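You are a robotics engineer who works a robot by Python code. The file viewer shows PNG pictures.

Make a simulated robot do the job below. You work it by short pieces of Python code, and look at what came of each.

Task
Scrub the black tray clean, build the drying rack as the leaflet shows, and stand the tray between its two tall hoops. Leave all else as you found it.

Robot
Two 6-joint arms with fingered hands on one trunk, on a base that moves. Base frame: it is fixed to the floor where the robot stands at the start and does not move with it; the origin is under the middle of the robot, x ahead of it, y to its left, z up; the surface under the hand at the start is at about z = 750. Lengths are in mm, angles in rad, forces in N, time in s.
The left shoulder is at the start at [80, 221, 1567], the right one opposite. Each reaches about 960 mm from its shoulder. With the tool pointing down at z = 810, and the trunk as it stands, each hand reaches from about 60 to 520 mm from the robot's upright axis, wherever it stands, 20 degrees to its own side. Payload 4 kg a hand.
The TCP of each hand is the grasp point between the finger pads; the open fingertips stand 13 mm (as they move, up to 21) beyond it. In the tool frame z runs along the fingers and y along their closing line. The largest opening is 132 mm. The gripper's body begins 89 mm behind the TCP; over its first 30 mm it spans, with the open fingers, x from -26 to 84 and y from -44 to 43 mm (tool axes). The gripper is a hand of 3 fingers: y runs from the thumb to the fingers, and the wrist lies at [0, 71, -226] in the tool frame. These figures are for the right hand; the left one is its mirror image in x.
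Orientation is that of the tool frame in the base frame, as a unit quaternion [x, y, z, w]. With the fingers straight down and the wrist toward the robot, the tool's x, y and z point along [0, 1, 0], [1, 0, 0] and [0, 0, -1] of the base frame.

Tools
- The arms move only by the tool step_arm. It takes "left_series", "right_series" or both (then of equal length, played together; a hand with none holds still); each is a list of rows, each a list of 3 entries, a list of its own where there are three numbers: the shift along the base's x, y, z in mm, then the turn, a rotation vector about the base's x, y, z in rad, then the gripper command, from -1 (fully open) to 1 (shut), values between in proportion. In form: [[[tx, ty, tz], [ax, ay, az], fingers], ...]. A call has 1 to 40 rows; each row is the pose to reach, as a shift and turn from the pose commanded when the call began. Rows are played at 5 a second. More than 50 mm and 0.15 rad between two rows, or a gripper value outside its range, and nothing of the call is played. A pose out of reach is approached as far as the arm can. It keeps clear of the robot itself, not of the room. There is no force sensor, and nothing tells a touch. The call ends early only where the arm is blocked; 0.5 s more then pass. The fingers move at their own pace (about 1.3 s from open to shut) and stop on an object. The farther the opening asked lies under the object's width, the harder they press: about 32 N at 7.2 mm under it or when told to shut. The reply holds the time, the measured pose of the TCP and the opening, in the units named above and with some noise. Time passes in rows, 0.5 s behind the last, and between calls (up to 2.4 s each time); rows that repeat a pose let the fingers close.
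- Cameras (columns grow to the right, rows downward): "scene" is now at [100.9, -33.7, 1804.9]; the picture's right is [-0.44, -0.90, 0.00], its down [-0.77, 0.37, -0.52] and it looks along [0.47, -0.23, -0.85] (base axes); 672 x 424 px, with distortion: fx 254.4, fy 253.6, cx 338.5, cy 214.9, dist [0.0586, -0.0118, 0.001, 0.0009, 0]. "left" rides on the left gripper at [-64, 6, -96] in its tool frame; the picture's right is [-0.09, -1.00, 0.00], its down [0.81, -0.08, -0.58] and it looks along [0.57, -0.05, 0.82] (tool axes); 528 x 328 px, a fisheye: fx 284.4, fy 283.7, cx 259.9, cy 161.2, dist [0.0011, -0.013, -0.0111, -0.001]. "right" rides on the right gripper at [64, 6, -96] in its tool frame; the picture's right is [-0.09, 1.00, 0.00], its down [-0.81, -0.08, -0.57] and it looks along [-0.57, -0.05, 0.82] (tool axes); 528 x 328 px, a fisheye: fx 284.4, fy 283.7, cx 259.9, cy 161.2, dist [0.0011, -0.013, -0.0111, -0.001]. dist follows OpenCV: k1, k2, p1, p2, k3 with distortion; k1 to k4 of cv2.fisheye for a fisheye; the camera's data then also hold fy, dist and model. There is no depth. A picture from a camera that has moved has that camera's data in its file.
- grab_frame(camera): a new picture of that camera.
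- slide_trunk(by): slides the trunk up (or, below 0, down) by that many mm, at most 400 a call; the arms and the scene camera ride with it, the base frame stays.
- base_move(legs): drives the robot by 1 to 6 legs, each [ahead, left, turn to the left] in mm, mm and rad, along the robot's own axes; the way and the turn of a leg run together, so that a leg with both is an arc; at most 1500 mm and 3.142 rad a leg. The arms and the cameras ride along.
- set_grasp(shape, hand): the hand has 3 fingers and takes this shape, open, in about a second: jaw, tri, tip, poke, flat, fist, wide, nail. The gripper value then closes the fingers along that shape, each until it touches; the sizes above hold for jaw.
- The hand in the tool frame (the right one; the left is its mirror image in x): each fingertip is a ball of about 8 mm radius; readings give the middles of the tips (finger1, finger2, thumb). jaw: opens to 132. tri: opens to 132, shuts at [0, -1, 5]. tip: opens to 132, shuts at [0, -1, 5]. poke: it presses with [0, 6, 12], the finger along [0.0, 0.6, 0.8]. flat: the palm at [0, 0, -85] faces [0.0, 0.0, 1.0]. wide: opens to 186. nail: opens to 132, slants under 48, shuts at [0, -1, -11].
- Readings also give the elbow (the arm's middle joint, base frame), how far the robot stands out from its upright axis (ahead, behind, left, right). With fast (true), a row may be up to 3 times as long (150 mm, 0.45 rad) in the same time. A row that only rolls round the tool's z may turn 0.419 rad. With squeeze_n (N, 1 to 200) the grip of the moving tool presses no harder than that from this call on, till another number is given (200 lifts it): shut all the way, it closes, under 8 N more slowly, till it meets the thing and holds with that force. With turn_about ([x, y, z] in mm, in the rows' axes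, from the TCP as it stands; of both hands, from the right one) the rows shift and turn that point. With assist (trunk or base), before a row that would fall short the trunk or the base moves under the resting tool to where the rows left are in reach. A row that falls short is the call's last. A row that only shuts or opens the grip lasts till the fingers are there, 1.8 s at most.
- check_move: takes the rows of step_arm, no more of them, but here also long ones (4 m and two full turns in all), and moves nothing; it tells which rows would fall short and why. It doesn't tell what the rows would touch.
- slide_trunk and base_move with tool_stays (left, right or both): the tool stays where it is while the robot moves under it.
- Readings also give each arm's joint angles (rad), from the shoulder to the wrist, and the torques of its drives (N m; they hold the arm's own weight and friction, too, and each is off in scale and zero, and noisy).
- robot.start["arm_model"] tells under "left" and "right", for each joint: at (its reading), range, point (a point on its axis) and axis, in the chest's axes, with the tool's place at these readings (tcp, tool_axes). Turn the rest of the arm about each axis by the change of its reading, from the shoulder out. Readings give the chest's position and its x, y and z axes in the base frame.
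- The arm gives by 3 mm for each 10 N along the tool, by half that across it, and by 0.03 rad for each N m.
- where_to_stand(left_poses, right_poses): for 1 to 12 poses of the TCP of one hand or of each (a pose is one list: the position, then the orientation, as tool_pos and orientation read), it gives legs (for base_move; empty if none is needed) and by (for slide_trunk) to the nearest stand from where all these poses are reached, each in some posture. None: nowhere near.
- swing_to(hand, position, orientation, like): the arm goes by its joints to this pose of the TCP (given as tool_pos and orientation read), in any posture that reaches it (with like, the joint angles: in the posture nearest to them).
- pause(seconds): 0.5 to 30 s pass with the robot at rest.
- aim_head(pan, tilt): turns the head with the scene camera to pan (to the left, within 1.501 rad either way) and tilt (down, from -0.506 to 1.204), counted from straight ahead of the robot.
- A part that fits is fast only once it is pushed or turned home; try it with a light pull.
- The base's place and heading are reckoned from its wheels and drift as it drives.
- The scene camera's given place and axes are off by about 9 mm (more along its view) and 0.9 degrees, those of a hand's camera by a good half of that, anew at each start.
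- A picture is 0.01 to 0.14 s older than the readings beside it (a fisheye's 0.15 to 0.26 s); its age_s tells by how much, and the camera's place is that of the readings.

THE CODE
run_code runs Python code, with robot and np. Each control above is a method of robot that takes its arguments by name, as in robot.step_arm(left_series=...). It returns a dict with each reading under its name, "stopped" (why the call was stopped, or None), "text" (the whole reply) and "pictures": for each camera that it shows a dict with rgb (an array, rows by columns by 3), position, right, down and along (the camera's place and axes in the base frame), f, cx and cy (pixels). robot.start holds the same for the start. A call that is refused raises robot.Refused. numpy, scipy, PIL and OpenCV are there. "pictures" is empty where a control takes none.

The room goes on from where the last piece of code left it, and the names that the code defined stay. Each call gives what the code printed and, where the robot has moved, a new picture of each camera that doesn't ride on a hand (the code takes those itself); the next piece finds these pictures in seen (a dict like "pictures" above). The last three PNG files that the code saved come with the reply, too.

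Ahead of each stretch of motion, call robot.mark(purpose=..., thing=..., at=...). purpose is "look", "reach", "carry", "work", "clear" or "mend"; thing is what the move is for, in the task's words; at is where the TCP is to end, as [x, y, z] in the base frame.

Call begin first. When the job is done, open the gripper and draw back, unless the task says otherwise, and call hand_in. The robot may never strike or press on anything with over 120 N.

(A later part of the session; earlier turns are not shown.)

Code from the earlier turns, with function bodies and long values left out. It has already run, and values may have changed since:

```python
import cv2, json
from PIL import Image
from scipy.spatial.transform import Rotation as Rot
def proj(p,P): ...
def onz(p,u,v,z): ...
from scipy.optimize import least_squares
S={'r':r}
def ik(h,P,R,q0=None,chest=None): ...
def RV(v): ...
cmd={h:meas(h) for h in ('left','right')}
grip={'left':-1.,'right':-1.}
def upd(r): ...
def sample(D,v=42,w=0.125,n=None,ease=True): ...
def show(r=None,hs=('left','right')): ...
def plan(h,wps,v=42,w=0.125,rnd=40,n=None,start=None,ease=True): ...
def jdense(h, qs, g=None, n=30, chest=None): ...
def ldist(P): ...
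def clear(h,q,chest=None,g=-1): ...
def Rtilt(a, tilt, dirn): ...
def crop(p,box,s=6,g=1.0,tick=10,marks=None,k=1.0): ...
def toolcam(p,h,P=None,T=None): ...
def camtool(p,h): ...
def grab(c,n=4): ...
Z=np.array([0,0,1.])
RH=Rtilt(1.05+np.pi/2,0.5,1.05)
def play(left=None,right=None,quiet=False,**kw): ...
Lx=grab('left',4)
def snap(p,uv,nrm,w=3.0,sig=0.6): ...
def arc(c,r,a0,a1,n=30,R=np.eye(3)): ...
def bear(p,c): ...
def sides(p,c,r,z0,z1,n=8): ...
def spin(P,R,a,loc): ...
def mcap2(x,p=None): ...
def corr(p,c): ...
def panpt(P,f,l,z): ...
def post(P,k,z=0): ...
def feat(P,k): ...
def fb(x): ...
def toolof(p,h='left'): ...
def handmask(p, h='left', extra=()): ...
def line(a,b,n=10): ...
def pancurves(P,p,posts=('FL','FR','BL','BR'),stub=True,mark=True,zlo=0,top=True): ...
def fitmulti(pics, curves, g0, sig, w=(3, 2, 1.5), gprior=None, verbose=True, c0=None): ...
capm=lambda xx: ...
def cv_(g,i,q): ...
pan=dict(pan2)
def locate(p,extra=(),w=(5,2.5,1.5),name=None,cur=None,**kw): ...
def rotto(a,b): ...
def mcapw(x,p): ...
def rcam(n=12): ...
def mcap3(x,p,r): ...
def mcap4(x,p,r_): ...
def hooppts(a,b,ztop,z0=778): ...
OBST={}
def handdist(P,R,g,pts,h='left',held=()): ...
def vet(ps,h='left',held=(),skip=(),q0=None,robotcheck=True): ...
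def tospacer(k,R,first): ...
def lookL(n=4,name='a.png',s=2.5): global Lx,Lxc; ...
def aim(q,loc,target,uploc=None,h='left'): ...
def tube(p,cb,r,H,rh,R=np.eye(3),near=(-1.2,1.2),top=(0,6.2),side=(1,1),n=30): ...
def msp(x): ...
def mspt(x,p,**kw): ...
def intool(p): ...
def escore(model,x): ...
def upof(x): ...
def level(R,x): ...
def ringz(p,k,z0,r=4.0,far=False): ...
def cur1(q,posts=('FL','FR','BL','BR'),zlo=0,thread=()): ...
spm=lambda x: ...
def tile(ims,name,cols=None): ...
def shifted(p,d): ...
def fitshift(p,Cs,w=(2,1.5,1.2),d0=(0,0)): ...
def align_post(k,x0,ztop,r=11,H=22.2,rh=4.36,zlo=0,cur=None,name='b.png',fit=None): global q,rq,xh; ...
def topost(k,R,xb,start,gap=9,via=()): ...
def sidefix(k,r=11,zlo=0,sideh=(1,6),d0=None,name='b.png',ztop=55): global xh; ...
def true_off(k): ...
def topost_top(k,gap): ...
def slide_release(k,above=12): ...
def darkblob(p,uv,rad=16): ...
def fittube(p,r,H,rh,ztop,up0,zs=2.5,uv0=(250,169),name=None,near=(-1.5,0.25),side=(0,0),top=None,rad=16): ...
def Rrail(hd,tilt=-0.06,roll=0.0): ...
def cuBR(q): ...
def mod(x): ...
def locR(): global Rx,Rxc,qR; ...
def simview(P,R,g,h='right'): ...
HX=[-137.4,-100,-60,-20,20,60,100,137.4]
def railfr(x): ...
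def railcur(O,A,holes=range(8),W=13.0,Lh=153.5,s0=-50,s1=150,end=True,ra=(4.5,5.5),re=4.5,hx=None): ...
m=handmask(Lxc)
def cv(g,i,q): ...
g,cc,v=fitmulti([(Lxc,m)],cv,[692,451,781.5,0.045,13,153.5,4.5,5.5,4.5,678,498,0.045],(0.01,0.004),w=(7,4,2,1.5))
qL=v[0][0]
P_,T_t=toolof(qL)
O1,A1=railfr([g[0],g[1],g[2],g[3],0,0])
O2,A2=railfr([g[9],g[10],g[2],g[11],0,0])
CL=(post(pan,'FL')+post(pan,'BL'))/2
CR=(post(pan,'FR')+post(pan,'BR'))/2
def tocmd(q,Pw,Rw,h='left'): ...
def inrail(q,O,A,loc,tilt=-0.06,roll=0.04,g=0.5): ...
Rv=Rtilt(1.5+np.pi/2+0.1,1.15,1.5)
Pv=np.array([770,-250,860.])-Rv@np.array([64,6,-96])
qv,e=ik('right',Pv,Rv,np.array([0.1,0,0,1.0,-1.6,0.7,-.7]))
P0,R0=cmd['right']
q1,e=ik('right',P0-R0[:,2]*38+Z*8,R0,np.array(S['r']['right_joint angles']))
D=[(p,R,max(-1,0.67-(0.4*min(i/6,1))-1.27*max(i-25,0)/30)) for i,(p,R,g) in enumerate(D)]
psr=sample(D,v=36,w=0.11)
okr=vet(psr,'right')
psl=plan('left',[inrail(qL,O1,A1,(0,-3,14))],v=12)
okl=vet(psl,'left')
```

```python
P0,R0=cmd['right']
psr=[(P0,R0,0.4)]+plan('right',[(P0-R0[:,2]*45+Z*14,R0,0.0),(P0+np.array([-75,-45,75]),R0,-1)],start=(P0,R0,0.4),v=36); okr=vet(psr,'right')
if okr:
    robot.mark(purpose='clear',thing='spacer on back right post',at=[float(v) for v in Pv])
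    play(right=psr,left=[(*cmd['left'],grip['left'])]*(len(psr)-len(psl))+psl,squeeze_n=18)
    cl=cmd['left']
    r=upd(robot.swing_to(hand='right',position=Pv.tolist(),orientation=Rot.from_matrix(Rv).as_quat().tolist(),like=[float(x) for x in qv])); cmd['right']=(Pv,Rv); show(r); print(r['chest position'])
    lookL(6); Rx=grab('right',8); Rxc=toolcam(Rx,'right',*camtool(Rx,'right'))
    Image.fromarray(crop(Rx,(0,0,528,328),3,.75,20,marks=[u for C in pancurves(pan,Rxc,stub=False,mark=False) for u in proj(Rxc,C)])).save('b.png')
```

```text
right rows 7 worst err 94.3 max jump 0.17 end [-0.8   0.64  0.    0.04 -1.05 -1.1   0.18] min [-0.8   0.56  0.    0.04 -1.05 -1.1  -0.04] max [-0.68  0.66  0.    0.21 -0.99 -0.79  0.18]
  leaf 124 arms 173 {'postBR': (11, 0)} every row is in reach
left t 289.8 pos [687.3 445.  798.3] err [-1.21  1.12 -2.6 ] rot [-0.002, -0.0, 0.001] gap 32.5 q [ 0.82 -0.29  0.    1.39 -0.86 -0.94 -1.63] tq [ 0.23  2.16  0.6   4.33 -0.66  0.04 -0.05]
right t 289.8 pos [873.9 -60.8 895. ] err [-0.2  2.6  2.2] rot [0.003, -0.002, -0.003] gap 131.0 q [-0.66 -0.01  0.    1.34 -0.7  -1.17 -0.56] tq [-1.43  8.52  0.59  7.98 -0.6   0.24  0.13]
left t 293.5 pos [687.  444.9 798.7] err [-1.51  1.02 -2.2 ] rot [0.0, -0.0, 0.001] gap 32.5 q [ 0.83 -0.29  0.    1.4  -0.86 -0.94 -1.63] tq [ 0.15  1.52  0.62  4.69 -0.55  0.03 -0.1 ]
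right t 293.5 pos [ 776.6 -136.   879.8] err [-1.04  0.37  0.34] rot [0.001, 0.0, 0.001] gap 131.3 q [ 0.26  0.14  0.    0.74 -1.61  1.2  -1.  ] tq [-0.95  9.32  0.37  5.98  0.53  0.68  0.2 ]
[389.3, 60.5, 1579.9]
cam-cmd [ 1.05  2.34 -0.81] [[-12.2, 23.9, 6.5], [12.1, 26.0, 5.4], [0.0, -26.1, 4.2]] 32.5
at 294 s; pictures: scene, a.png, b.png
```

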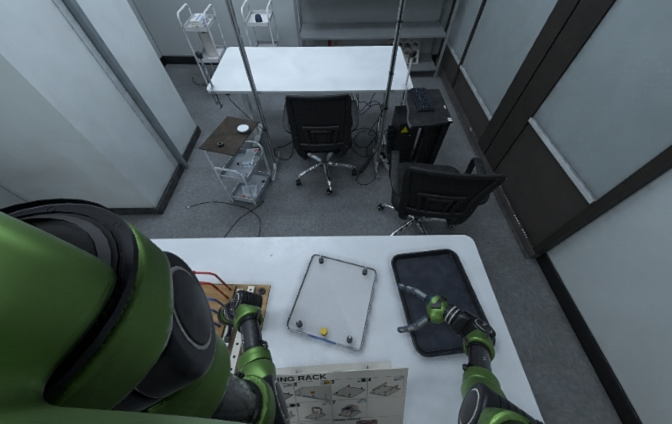

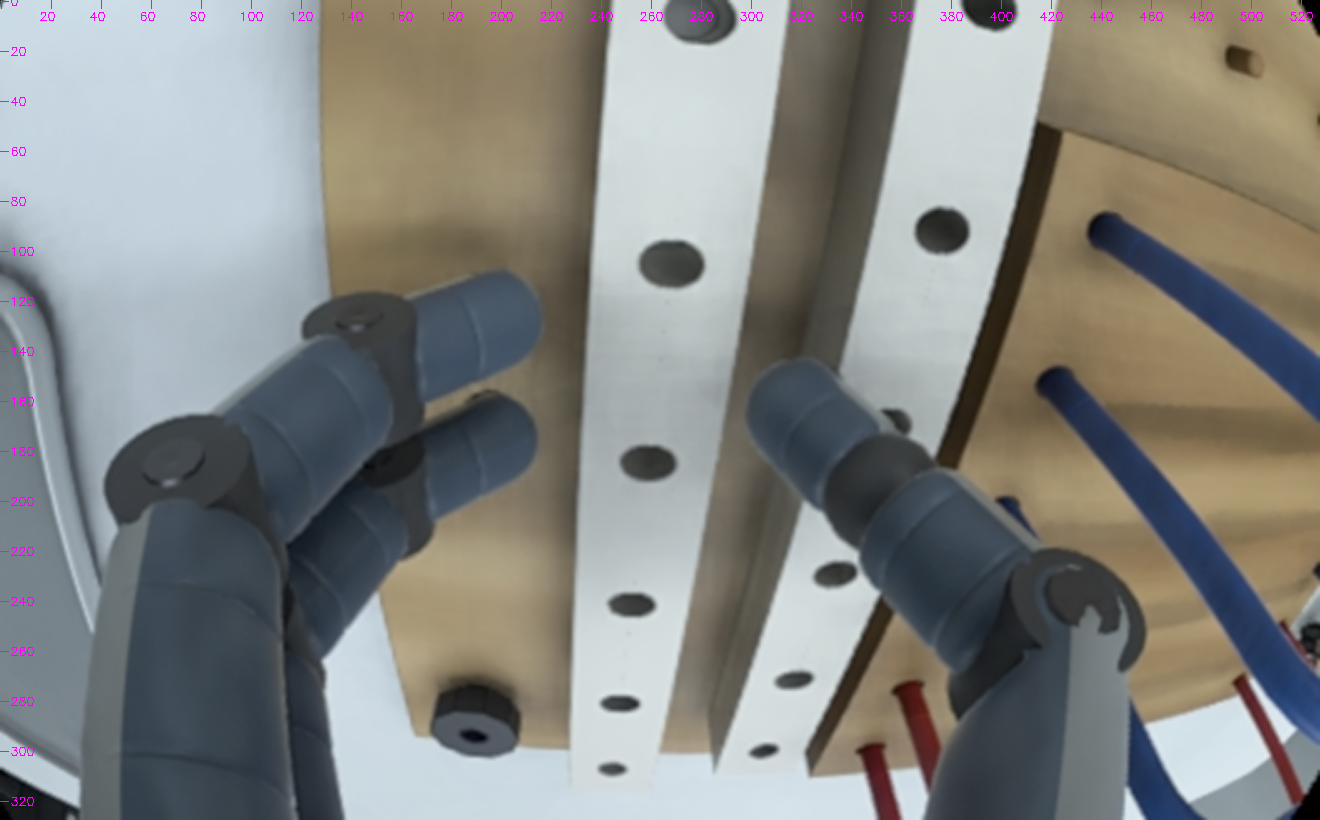

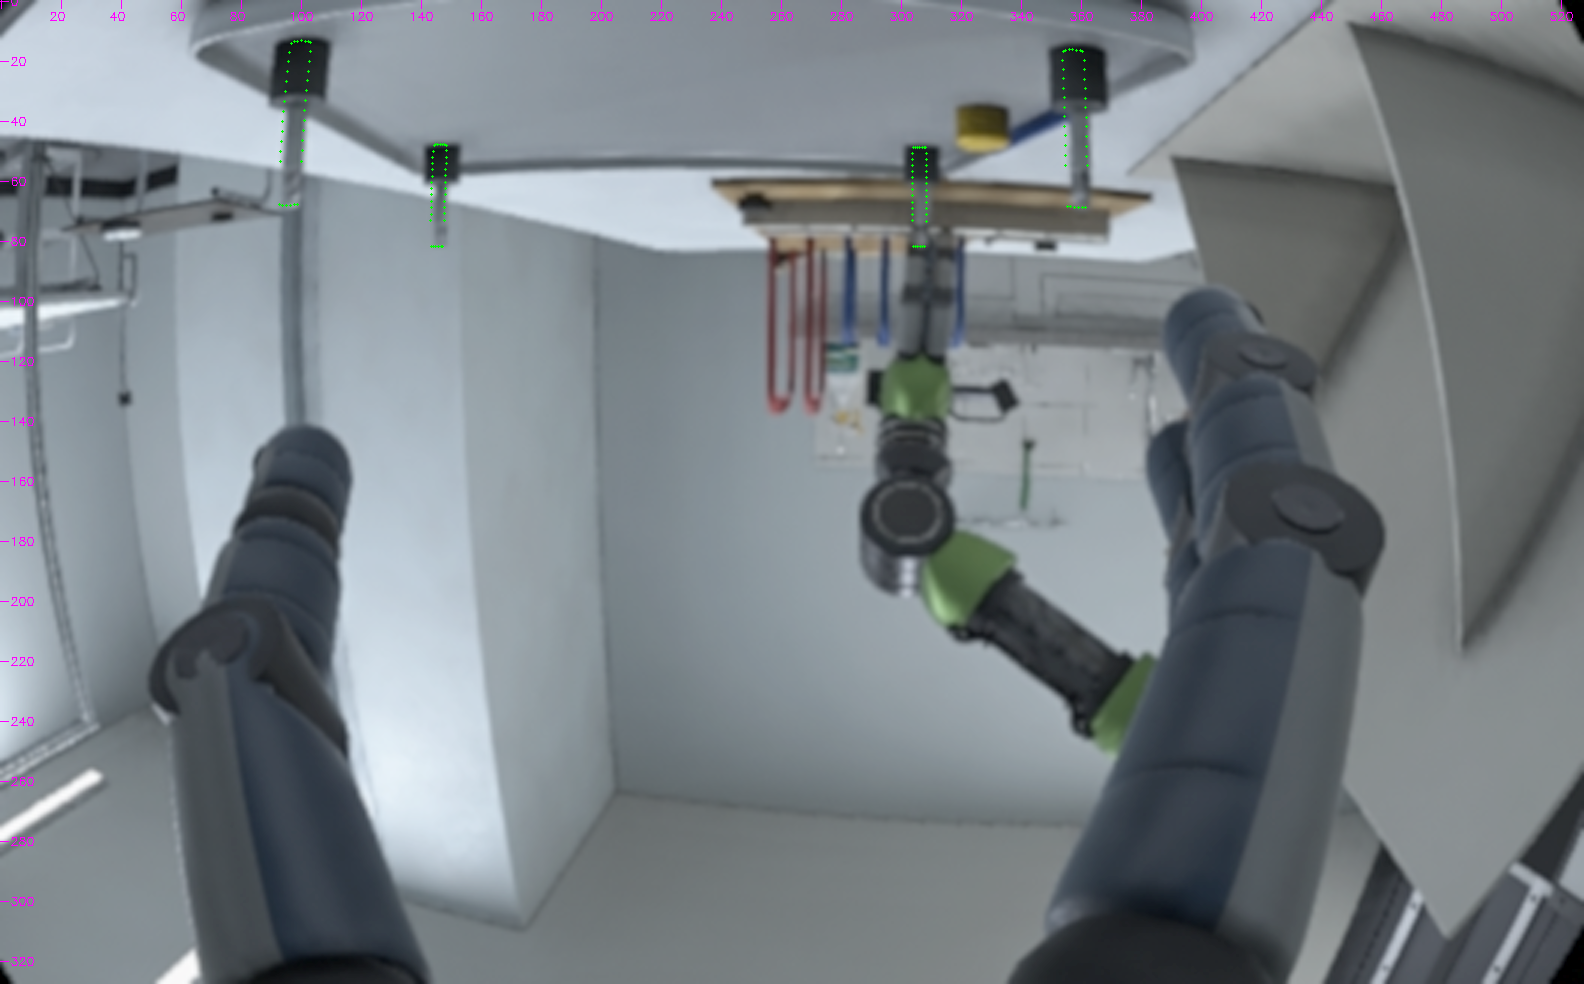

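```python
RS=10.85
def pansp(q,posts=('FL','FR','BL','BR'),shank=True,top=False,cap=True,sptop=True):
    o=[]
    for k in posts:
        c=post(pan,k); b=bear(q,c)
        o+=sides(q,c,RS,c[2]+2,c[2]+20,8)+[arc(c,RS,b-1.1,b+1.1,9)]
        if shank: o+=sides(q,c,4.0,c[2]+28,c[2]+44,8)
        if top: o+=[arc(c+Z*pan['h'],3.4,b+np.pi-1.0,b+np.pi+1.0,4)]
    if cap:
        c=panpt(pan,0,0,0.3); b=bear(q,c); o+=[arc(c,12.55,b-1.1,b+1.1,10)]+sides(q,c,12.55,c[2]+2,c[2]+15,5)
    return o
Rx=grab('right',16); Rxc=toolcam(Rx,'right',*camtool(Rx,'right'))
g_,cc,v=fitmulti([(Rxc,np.zeros(Rxc['rgb'].shape[:2],bool))],lambda g,i,q:pansp(q),[],(2,0.006),w=(4,2.5,2)); RcT=v[0][0]; print(cc[0][:3],np.round(cc[0][3:],4))
Image.fromarray(crop(Rx,(60,0,400,95),5.8,.75,20,marks=v[0][1])).save('b.png')
for k in ('FL','FR','BL','BR'): print(k,fitshift(RcT,pansp(RcT,posts=[k],cap=False)))
def fitrails(p,Oa,Aa,Ob,Ab):
    ha=np.arctan2(Aa[1,0],Aa[0,0]); hb=np.arctan2(Ab[1,0],Ab[0,0])
    def cv(g,i,q): return railcur(*railfr([g[0],g[1],g[2],g[3],0,0]),holes=range(3,8),W=12.95,end=False,ra=(4.2,5.25),re=4.2,s1=145)+railcur(*railfr([g[4],g[5],g[2],g[6],0,0]),holes=(3,5,6,7),W=12.95,end=False,ra=(4.2,5.25),re=4.2,s0=-40,s1=145)
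    g,cc,v=fitmulti([(p,handmask(p))],cv,[*Oa,ha,*Ob[:2],hb],(0.01,0.004),w=(9,5,2,1.5)); print(np.round(g,3).tolist(),np.round(cc[0][3:],4))
    return v[0],railfr([g[0],g[1],g[2],g[3],0,0]),railfr([g[4],g[5],g[2],g[6],0,0])
(qL,mk),(O1,A1),(O2,A2)=fitrails(Lxc,O1+[0,2,-1],A1,O2+[0,2,-1],A2)
P_,T_t=toolof(qL); print('tool in rail frame',A1.T@(P_-O1),np.round(A1.T@T_t,3)); print([A1.T@(P_+T_t@np.array(t)-O1) for t in S['r']['left_fingertips']],'rail2',A1.T@(O2-O1))
Image.fromarray(crop(Lx,(130,0,420,328),4,.9,20,marks=mk)).save('a.png')
```

```text
rms 0.4 n [184]
[ 1.21  0.5  -0.46] [ 0.  0. -0.]
FL [-0.04  0.09]
FR [0.11 0.07]
BL [0.1  0.05]
BR [-0.04  0.05]
rms 0.4 n [281]
[690.143, 450.041, 786.496, 0.052, 676.653, 494.752, 0.047] [-0.01 -0.01 -0.  ]
tool in rail frame [-0.3  -4.34 13.85] [[ 1.    0.   -0.06]
 [ 0.   -1.    0.04]
 [-0.06 -0.04 -1.  ]]
[array([-12.83, -28.03,   7.2 ]), array([ 11.49, -30.06,   6.7 ]), array([-0.6 , 21.9 , 10.67])] rail2 [-11.14  45.35   0.  ]
at 294 s; pictures: b.png, a.png
```

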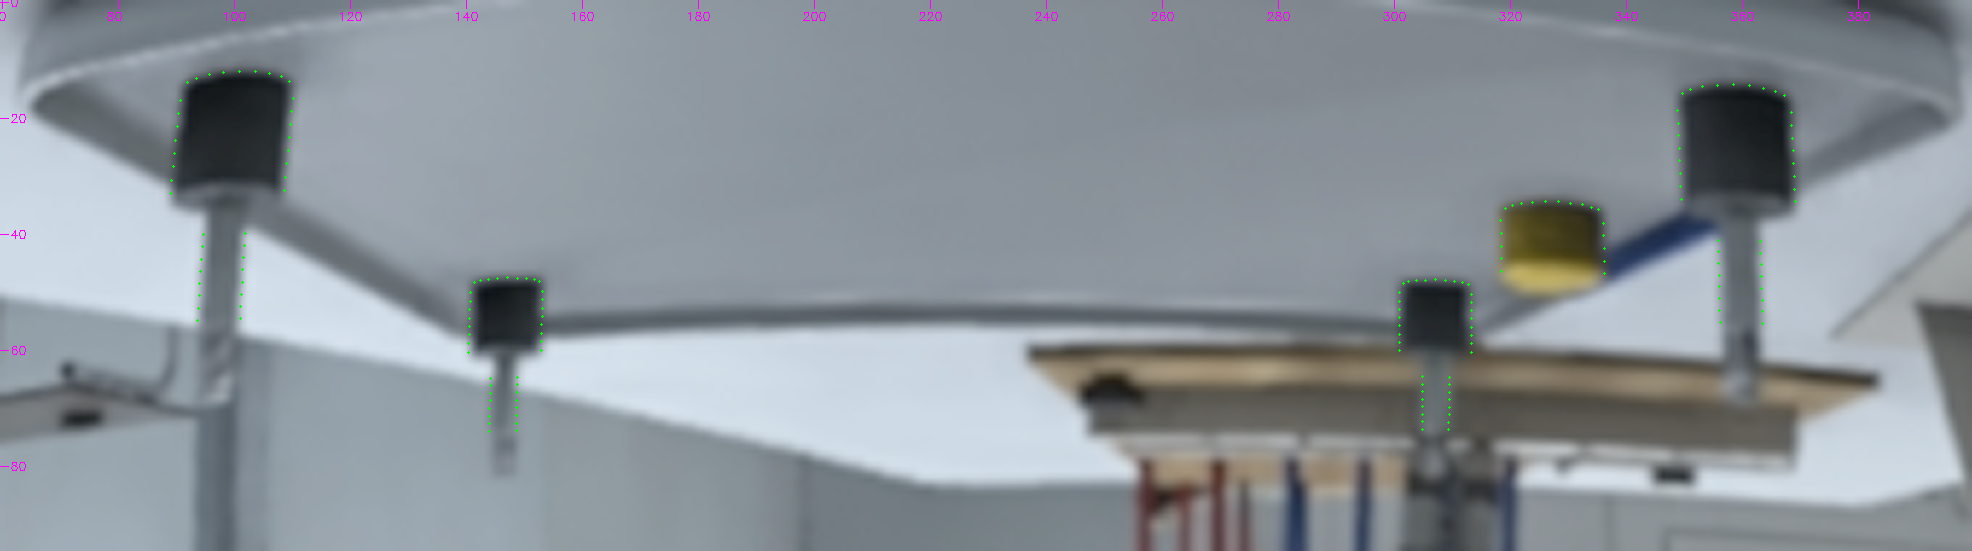

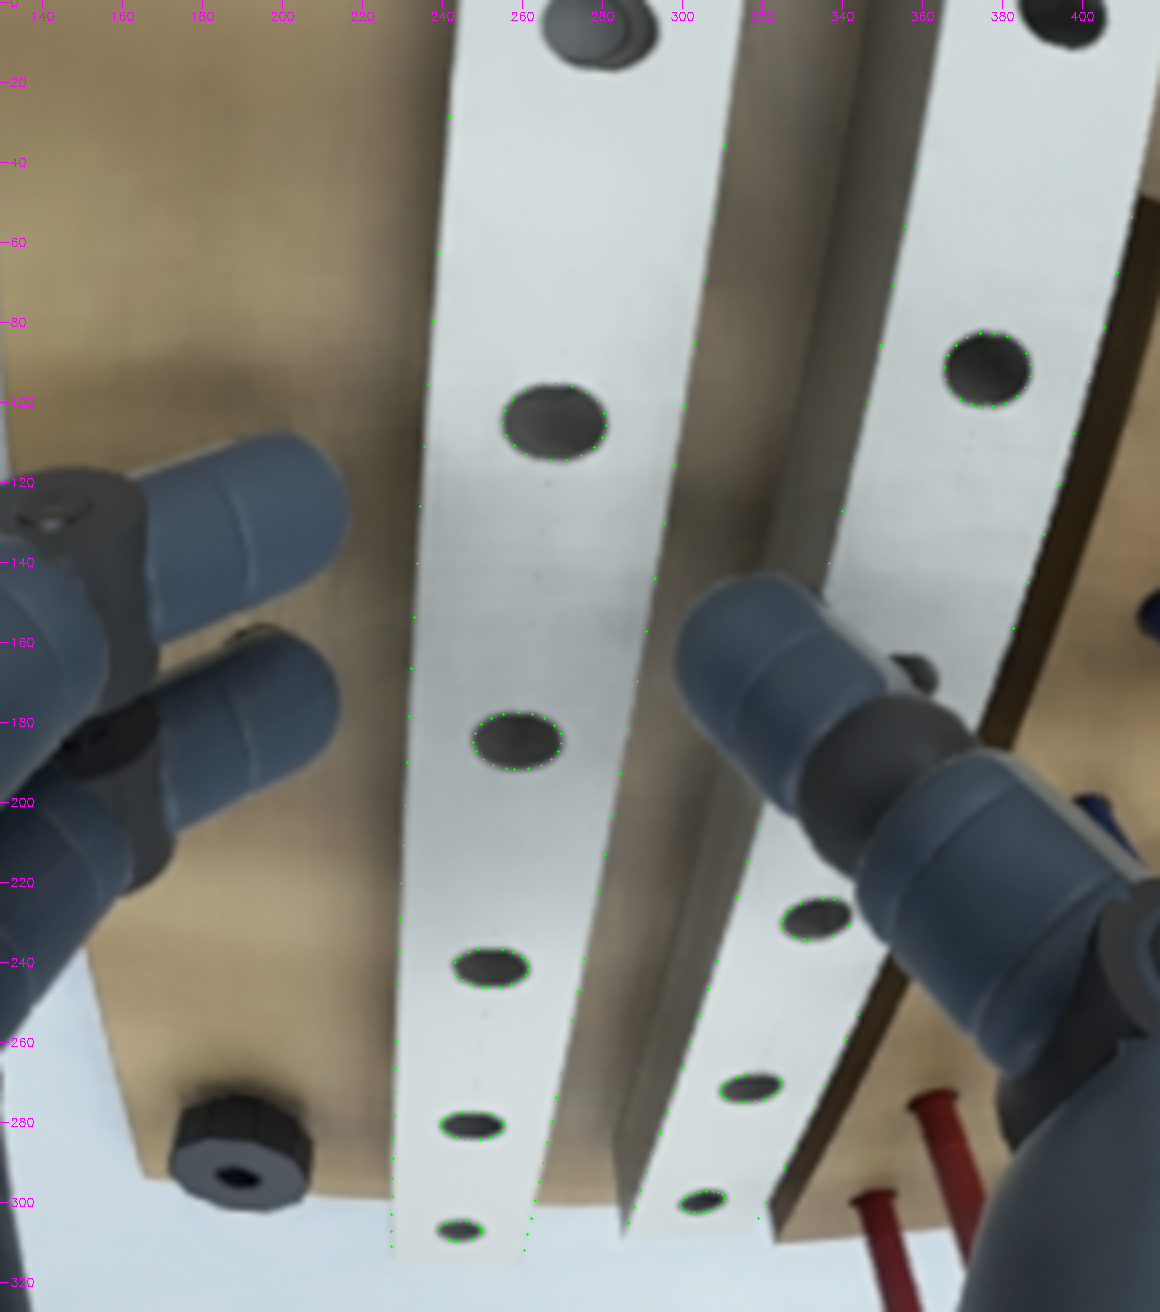

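```python
rc0=RcT
def rcam(n=12):
    p=grab('right',n); q=dict(RcT); q['rgb']=p['rgb']; q['r']=p['r']
    return shifted(q,fitshift(q,pansp(q,shank=False),w=(2.5,1.5)))
steps=[((0,-4.3,7),0.04,.5),((0,-4.4,1.2),0.04,.5),((0,-7.3,-1.3),0.04,.5),((0,-10.3,-4.8),0.03,.5),((0,-11.8,-7.8),0.02,.5),((0,-9.5,-8.3),0.01,.6),((0,-8,-8.3),0.0,.9)]
ps=[inrail(qL,O1,A1,l,-0.05,ro,g) for l,ro,g in steps]; ps.append(ps[-1])
if vet(ps):
    robot.mark(purpose='reach',thing='first white rail',at=[float(v) for v in ps[-1][0]])
    play(left=ps,squeeze_n=18); lookL(6)
```

```text
left rows 8 worst err 0.0 max jump 0.04 end [ 0.82 -0.26  0.    1.31 -0.85 -0.9  -1.6 ] min [ 0.79 -0.29  0.    1.31 -0.89 -0.94 -1.6 ] max [ 0.82 -0.26  0.    1.37 -0.85 -0.9  -1.55]
  leaf 44 arms 295 {'hoop1': (32, 0)} every row is in reach
left t 295.3 pos [687.5 441.6 777.1] err [-1.5   1.35 -1.65] rot [-0.004, -0.003, 0.002] gap 27.7 q [ 0.86 -0.26  0.    1.3  -0.85 -0.87 -1.62] tq [ 0.29  2.5   0.59  4.1  -0.51  0.08 -0.07]
cam-cmd [-0.5   2.1  -2.64] [[-11.8, 19.6, 3.8], [12.1, 20.3, 4.8], [-0.3, -18.2, 2.1]] 27.7
at 295 s; pictures: scene, a.png
```

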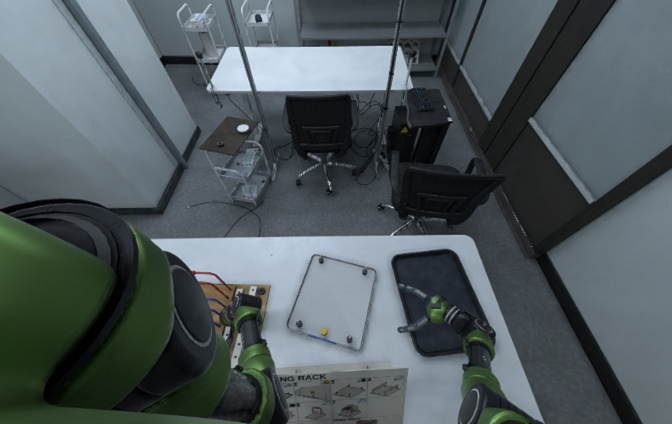

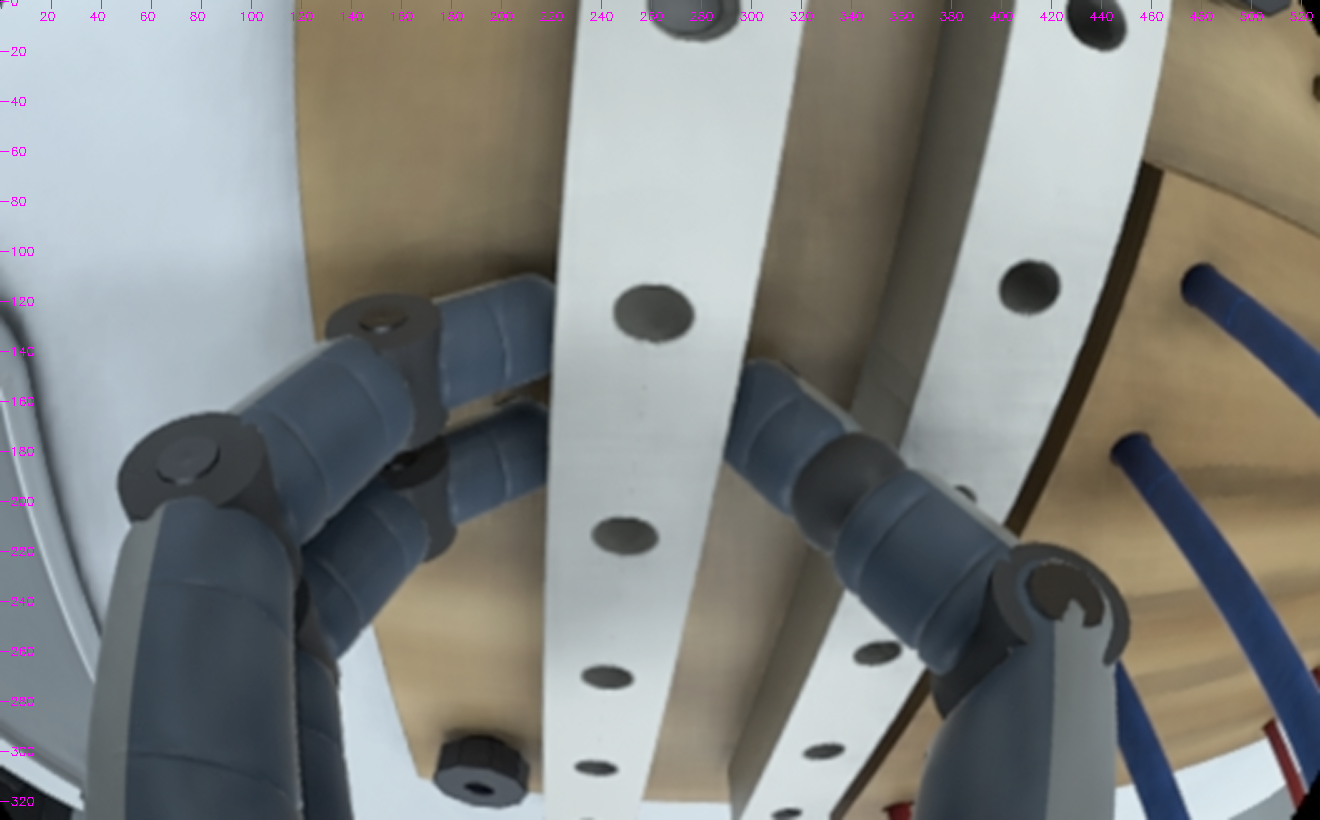

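```python
Rt_=np.diag([1.,-1,-1])
def railtool(x): return np.array(x[:3]),RV(x[3:6])@Rt_
def heldrail(p,x0,w=(6,3,1.5),name=None,holes=range(2,8)):
    pt=intool(p); m=handmask(p)
    m=np.zeros_like(m)
    def cv(g,i,q): return railcur(*railtool(g),holes=holes,W=12.95,end=False,ra=(4.2,5.25),re=4.2,s0=-58,s1=145)
    g,cc,v=fitmulti([(pt,m)],cv,x0,(0.001,1e-6),w=w); print('rail in tool',np.round(g[:3],2).tolist(),np.round(g[3:],4).tolist())
    if name: Image.fromarray(crop(p,(130,0,420,328),4,.9,20,marks=v[0][1])).save(name)
    return g,v[0][1]
xr,mk=heldrail(Lx,[0,0,-9,0,0.05,0],w=(10,6,3,1.5),name='a.png')
def railpts(P,R,x): 
    O,A=railtool(x); X=np.array([[s,l,z] for s in np.linspace(-151,151,31) for l in (-13,13) for z in (0,-25)]); return P+(O+X@A.T)@R.T
def vetrail(ps,x,skip=()):
    lf=min(ldist(railpts(p[0],p[1],x)).min() for p in ps); D={}
    for k,pts in OBST.items():
        if k in skip: continue
        D[k]=int(min(np.linalg.norm(railpts(p[0],p[1],x)[:,None]-pts[None],axis=2).min() for p in ps))
    print('  rail: leaf',int(lf),{k:v for k,v in D.items() if v<40})
def railgoal(side,x,gap):
    C=(post(pan,'F'+side)+post(pan,'B'+side))/2; O,A=railtool(x); Rw=RV([0,0,pan['psi']])@A.T
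    return C+Z*(pan['h']+gap+RH)-Rw@O,Rw
RH=25.0
Pg,Rg=railgoal('L',xr,9); Pg=Pg-np.array([1,2,-1.5]); P0,R0=cmd['left']
ps=plan('left',[(P0+Z*40,R0),(np.array([790,425,850.]),R0),(np.array([845,300,868.]),Rrail(-0.12,-0.04,0)),(Pg+Z*14,Rg),(Pg,Rg)],rnd=35,v=40)
ps=[(P0+Z*5,R0,0.9)]+ps
print(vet(ps)); vetrail(ps,xr); print(Pg)
for p in ps: print(np.round(p[0]),np.round(railpts(p[0],p[1],xr)[:,2].min()))
```

```text
rms 0.35 n [146]
rail in tool [-1.1, -0.27, -8.17] [0.0009, 0.0504, 0.0207]
left rows 12 worst err 0.0 max jump 0.12 end [-0.08 -0.02  0.    1.3  -0.68 -1.49 -1.28] min [-0.08 -0.3   0.    1.3  -0.84 -1.52 -1.69] max [ 0.82 -0.02  0.    1.49 -0.68 -0.91 -1.28]
  leaf 48 arms 263 {} every row is in reach
True
  rail: leaf 167 {'postFL': 14, 'postBL': 14}
[849.83 207.33 844.19]
[689. 440. 784.] 766.0
[689. 440. 800.] 782.0
[714. 436. 826.] 809.0
[750. 431. 838.] 820.0
[785. 419. 848.] 831.0
[806. 388. 855.] 838.0
[822. 353. 860.] 843.0
[837. 317. 865.] 847.0
[845. 280. 865.] 848.0
[848. 241. 862.] 844.0
[850. 211. 856.] 839.0
[850. 207. 844.] 827.0
at 295 s; pictures: scene, a.png
```

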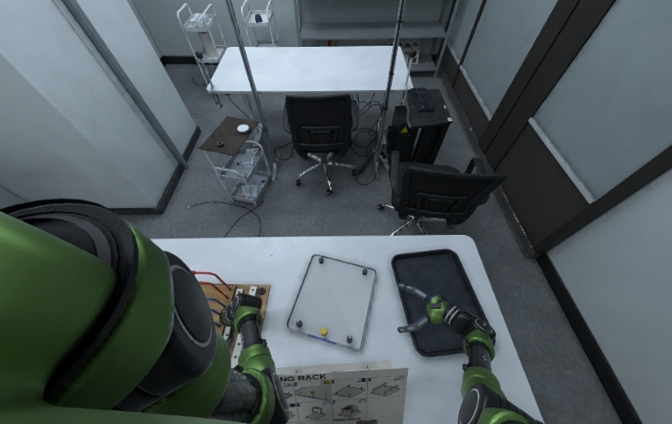

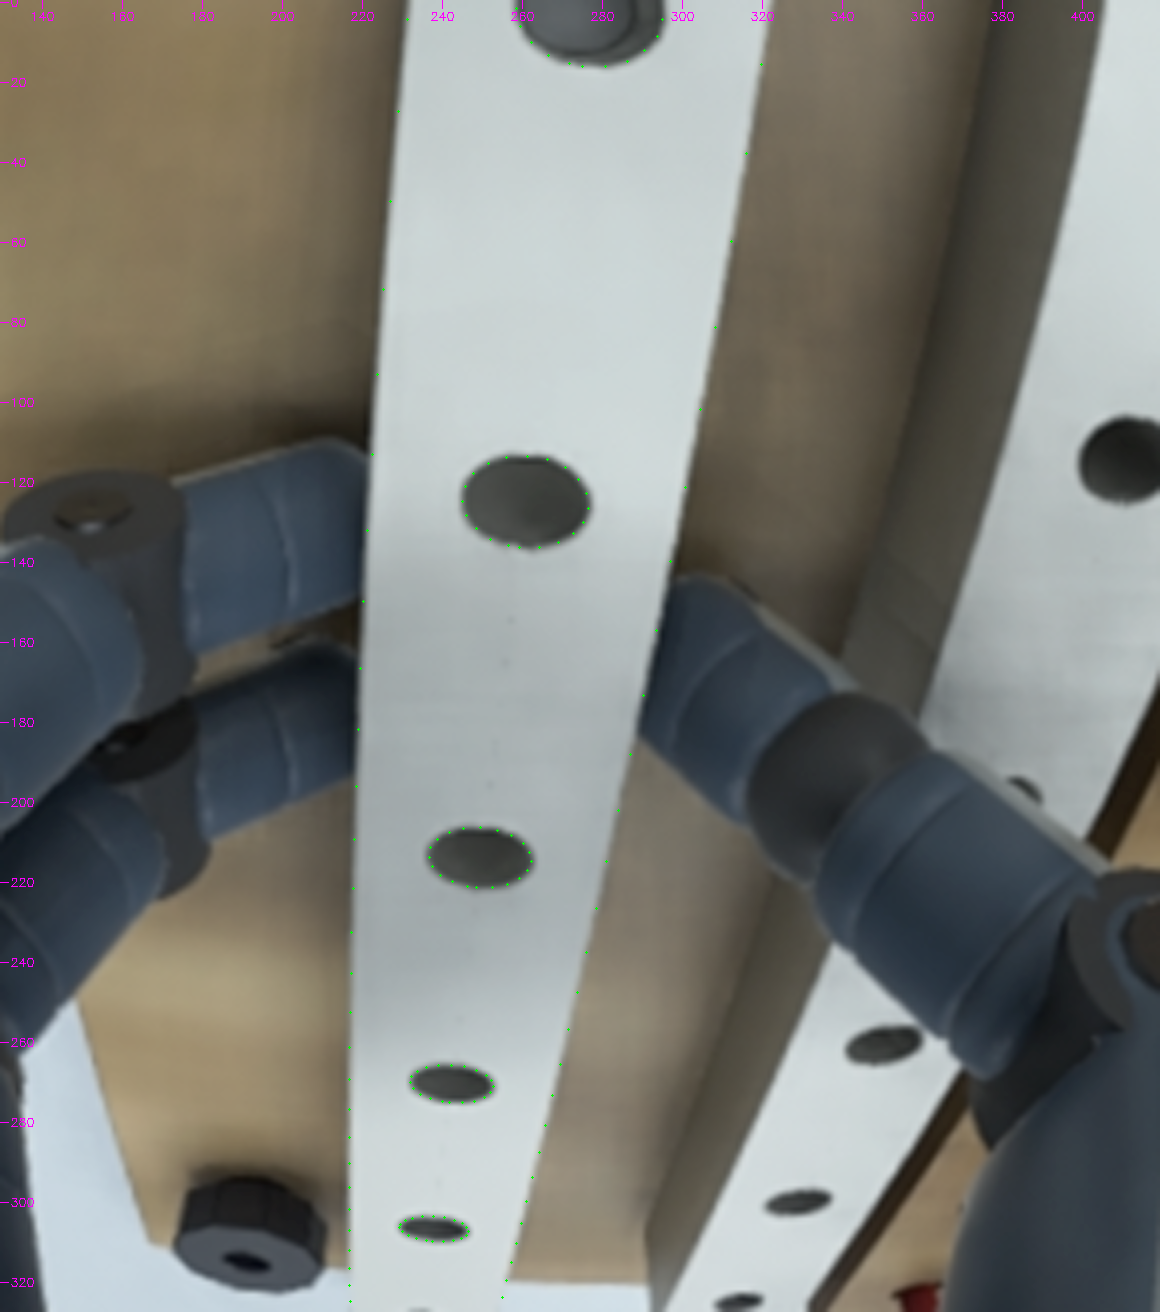

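```python
lat=RV([0,0,pan['psi']])@np.array([0,1.,0]); fwd=RV([0,0,pan['psi']])@np.array([1.,0,0])
Pg,Rg=railgoal('L',xr,18); Pg=Pg-np.array([1,2,-1.5])+lat*32
ps=[(P0+Z*5,R0,0.9)]+plan('left',[(P0+Z*40,R0),(np.array([790,425,850.]),R0),(np.array([850,320,864.]),Rrail(-0.1,-0.05,0)),(Pg,Rg)],rnd=35,v=40,start=(P0+Z*5,R0,0.9))
ok=vet(ps); vetrail(ps,xr)
if ok:
    robot.mark(purpose='carry',thing='first white rail',at=[float(v) for v in railgoal('L',xr,-36)[0]])
    play(left=ps); lookL(8); xr,mk=heldrail(Lx,xr,w=(10,6,3,1.5))
    Image.fromarray(crop(Lx,(0,0,528,328),3.5,.9,20,marks=list(mk)+[u for C in pansp(Lxc) for u in proj(Lxc,C)])).save('a.png')
    rq=rcam(); Image.fromarray(crop(rq,(60,0,400,140),5.8,.75,20)).save('b.png')
```

```text
left rows 11 worst err 0.0 max jump 0.11 end [ 0.01 -0.04  0.    1.35 -0.7  -1.46 -1.37] min [ 0.01 -0.3   0.    1.33 -0.84 -1.46 -1.68] max [ 0.82 -0.04  0.    1.49 -0.7  -0.91 -1.37]
  leaf 48 arms 284 {} every row is in reach
  rail: leaf 165 {'postFL': 25, 'postBL': 24}
left t 298.0 pos [857.  241.8 851.2] err [ 1.02  3.06 -1.99] rot [-0.002, -0.004, 0.004] gap 26.9 q [ 0.02 -0.05  0.    1.36 -0.7  -1.45 -1.38] tq [-0.42  6.3   0.62  5.1  -0.63 -0.18 -0.09]
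cam-cmd [ 0.65  2.8  -3.12] [[-11.8, 19.6, 3.8], [11.5, 19.0, 4.0], [-0.9, -18.9, 1.7]] 26.9
rms 0.49 n [146]
rail in tool [-0.94, -0.43, -7.94] [0.0238, 0.0487, 0.0239]
at 298 s; pictures: scene, a.png, b.png
```

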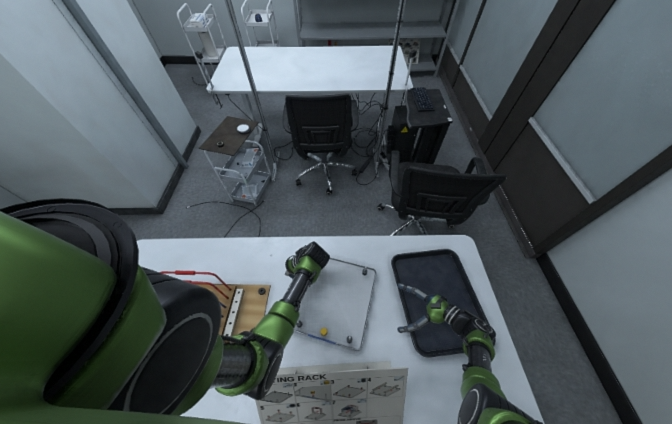

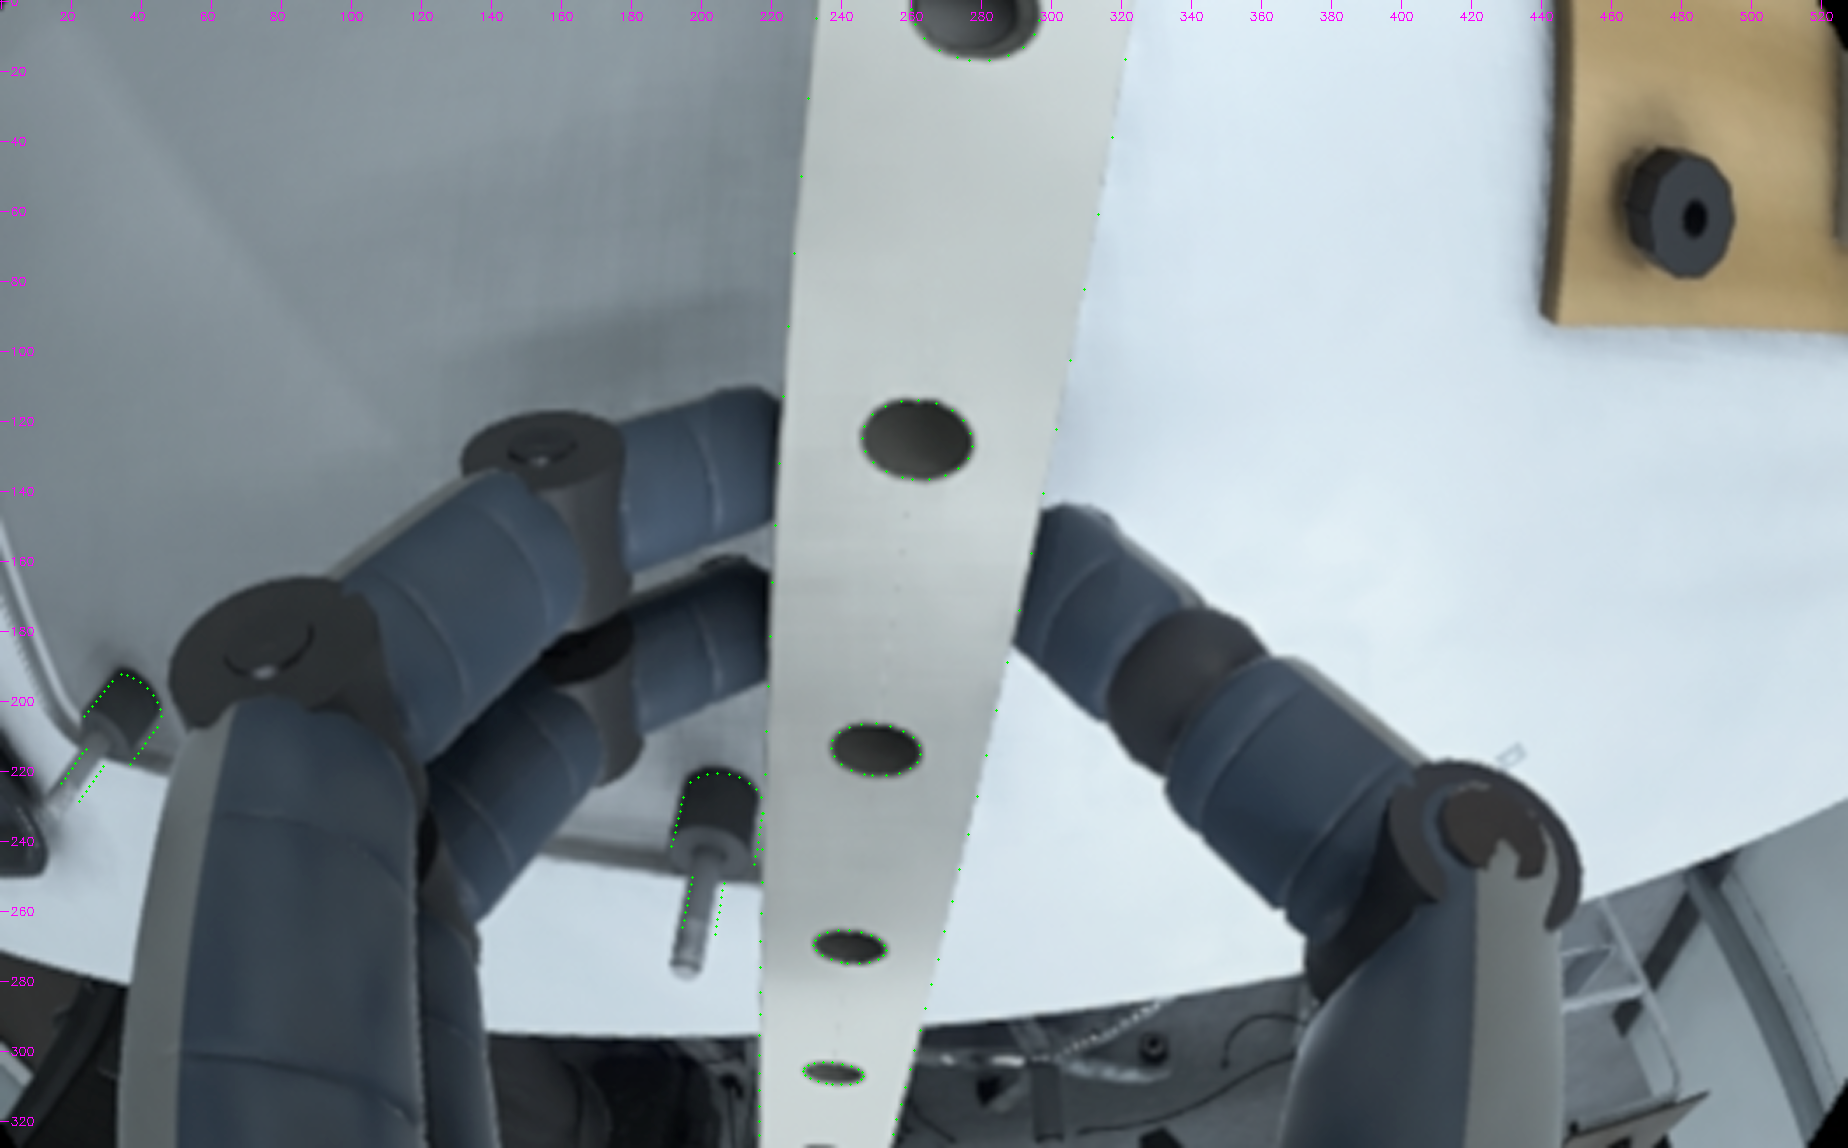

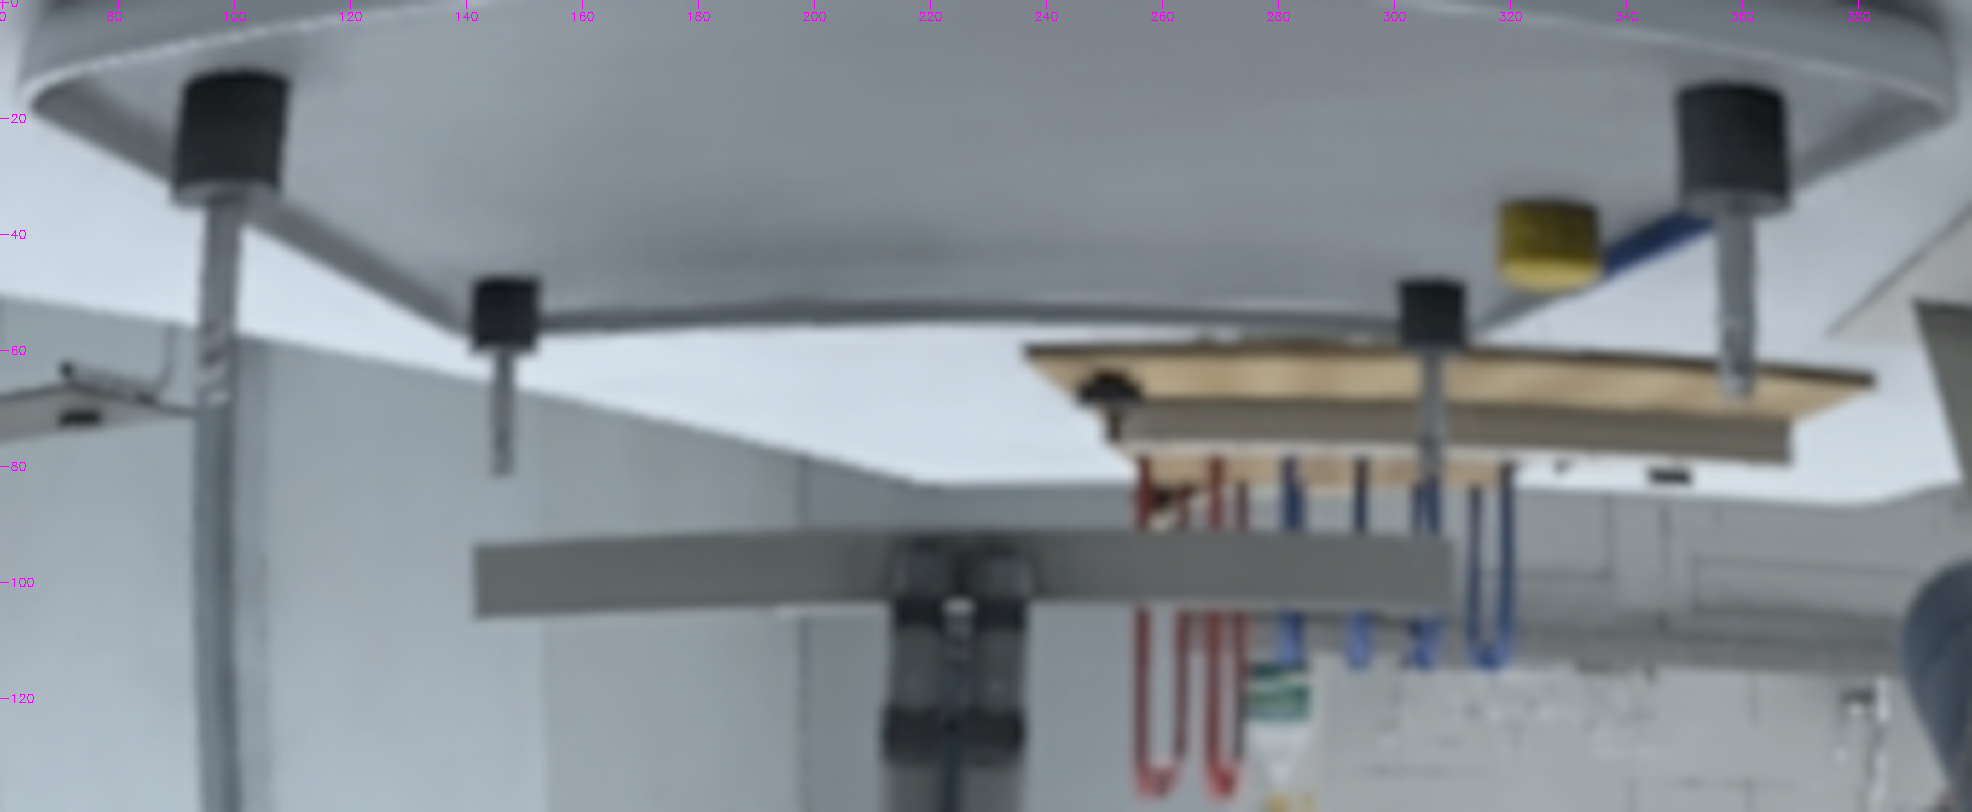

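```python
LH=151.0; RH=24.0
def railside(q,O,A,Lh,H,gapmid=28,smin=-1e9,smax=1e9):
    f=lambda X:O+np.asarray(X,float)@A.T; W=12.95; o=[]; loc=A.T@(q['position']-O)
    yt=W if loc[2]>0.8 else -W
    for a,b in ((-Lh+3,-gapmid),(gapmid,Lh-3)):
        o+=[f(line([a,-W,-H],[b,-W,-H],16)),f(line([a,-W,0],[b,-W,0],16))]
    o+=[f(line([s*Lh,-W,-H+3],[s*Lh,-W,-3],8)) for s in (1,-1)]
    return o
def backcur(q,posts,shank=True):
    o=[]
    for k in posts:
        c=post(pan,k); b=bear(q,c)
        o+=sides(q,c,RS,c[2]+2,c[2]+20,8)+[arc(c,RS,b-1.2,b+1.2,10),arc(c+Z*22,RS,b-1.2,b+1.2,10)]
        if shank: o+=sides(q,c,4.0,c[2]+34,c[2]+45,8)+[arc(c+Z*pan['h'],3.0,b+np.pi-0.8,b+np.pi+0.8,4)]
    return o
def railmask(p,x):
    m=handmask(p).astype(np.uint8); O,A=railtool(x); pt=intool(p); s=np.linspace(-70,151,40)
    poly=np.vstack([O+np.c_[s,0*s+13.8,0*s]@A.T,O+np.c_[s[::-1],0*s-13.8,0*s]@A.T]); cv2.fillPoly(m,[np.round(proj(pt,poly)).astype(np.int32)],1); return m>0
def jointfit(pl,pr,x0,lcur,rposts=('FL','FR','BL','BR'),free=False,w=(5,2.5,1.5),name='a.png',rshank=False):
    # unknowns: rail in tool, left camera correction, right camera correction (+ rail length and height)
    pt=intool(pl); mL=railmask(pl,x0); zL=np.zeros_like(mL); x=np.r_[x0,np.zeros(12),LH,RH]
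    def allc(x):
        ql=corr(pl,x[6:12]); qr=corr(pr,x[12:18]); P_,T_t=toolof(ql); O,A=railtool(x[:6]); Ow,Aw=P_+T_t@O,T_t@A
        return [(pt,railcur(O,A,holes=range(2,8),W=12.95,end=False,ra=(4.2,5.25),re=4.2,s0=-58,s1=145),zL,1),(ql,lcur(ql),mL,1),(qr,pansp(qr,posts=rposts,shank=rshank)+railside(qr,Ow,Aw,x[18],x[19]),zL,.7)],(ql,qr,Ow,Aw)
    for ww in w:
        obs=[]
        for q,Cs,m,k in allc(x)[0]:
            UV=[];N=[]
            for C in Cs:
                uv=proj(q,C); t=np.gradient(uv,axis=0); t/=np.linalg.norm(t,axis=1)[:,None]+1e-9; UV.append(uv); N.append(np.c_[t[:,1],-t[:,0]])
            uv=np.vstack(UV); n=np.vstack(N); H,W=m.shape
            ok=(uv[:,0]>2)&(uv[:,0]<W-3)&(uv[:,1]>1)&(uv[:,1]<H-2); ok[ok]=~m[uv[ok,1].astype(int),uv[ok,0].astype(int)]
            e,g=snap(q,uv[ok],n[ok],max(ww*k,1.3)); obs.append((ok,e,n[ok],np.clip((g-1)/5,0,1)))
        def f(x):
            r=[((proj(q,np.vstack(Cs)[ok])-e)*n).sum(1)*g/0.6 for (q,Cs,_,_),(ok,e,n,g) in zip(allc(x)[0],obs)]
            r+=[x[6:9]/1.2,x[9:12]/0.0027,x[12:15]/0.6,x[15:18]/0.002,(x[18:]-[LH,RH])/(2.0 if free else 0.1)]
            return np.concatenate(r)
        s=least_squares(f,x,loss='soft_l1',x_scale='jac',max_nfev=20); x=s.x
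    cs,(ql,qr,Ow,Aw)=allc(x); print('rms',round(float(np.sqrt(np.mean(s.fun**2))),2),'n',[int((o[3]>.3).sum()) for o in obs],'rail',np.round(x[:3],2).tolist(),np.round(x[3:6],4).tolist(),'corrL',np.round(x[6:9],2).tolist(),np.round(x[9:12],4).tolist(),'L,H',np.round(x[18:],2).tolist())
    mk=[proj(q,np.vstack(Cs)[o[0]]) for (q,Cs,_,_),o in zip(cs,obs)]
    if name: tile([crop(pl,(0,110,400,328),4.9,.9,20,marks=np.vstack(mk[:2])),crop(pr,(50,0,410,125),5.45,.75,20,marks=mk[2])],name,1)
    return x[:6],ql,Ow,Aw,x
def railoff(side,Ow,Aw):
    B=RV([0,0,pan['psi']])
    for k,s in (('F',-137.4),('B',137.4)): print(k+side,'hole bottom - post top (fwd,left,up)',np.round(B.T@(Ow+Aw@np.array([s,0,-RH])-post(pan,k+side,pan['h'])),2))
    print('roll,pitch,yaw',np.round(Rot.from_matrix(B.T@Aw).as_rotvec(),4).tolist())
Lx0=Lx; lookL(16,name=None); rq=rcam(16)
xr,qL,Ow,Aw,xx=jointfit(Lxc,rq,xr,lambda q:backcur(q,['BL','BR']),free=True); railoff('L',Ow,Aw)
```

```text
cam-cmd [ 0.65  2.8  -3.12] [[-11.8, 19.6, 3.8], [11.5, 19.0, 4.0], [-0.9, -18.9, 1.7]] 26.9
rms 0.48 n [146, 60, 200] rail [-1.02, -0.4, -8.08] [0.0521, 0.0466, 0.0231] corrL [-0.22, 1.16, 1.23] [-0.0067, -0.0016, 0.0061] L,H [153.92, 24.21]
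FL hole bottom - post top (fwd,left,up) [-0.69 33.93 18.46]
BL hole bottom - post top (fwd,left,up) [-0.61 35.7  18.9 ]
roll,pitch,yaw [0.043, -0.0015, 0.0064]
at 298 s; pictures: a.png
```

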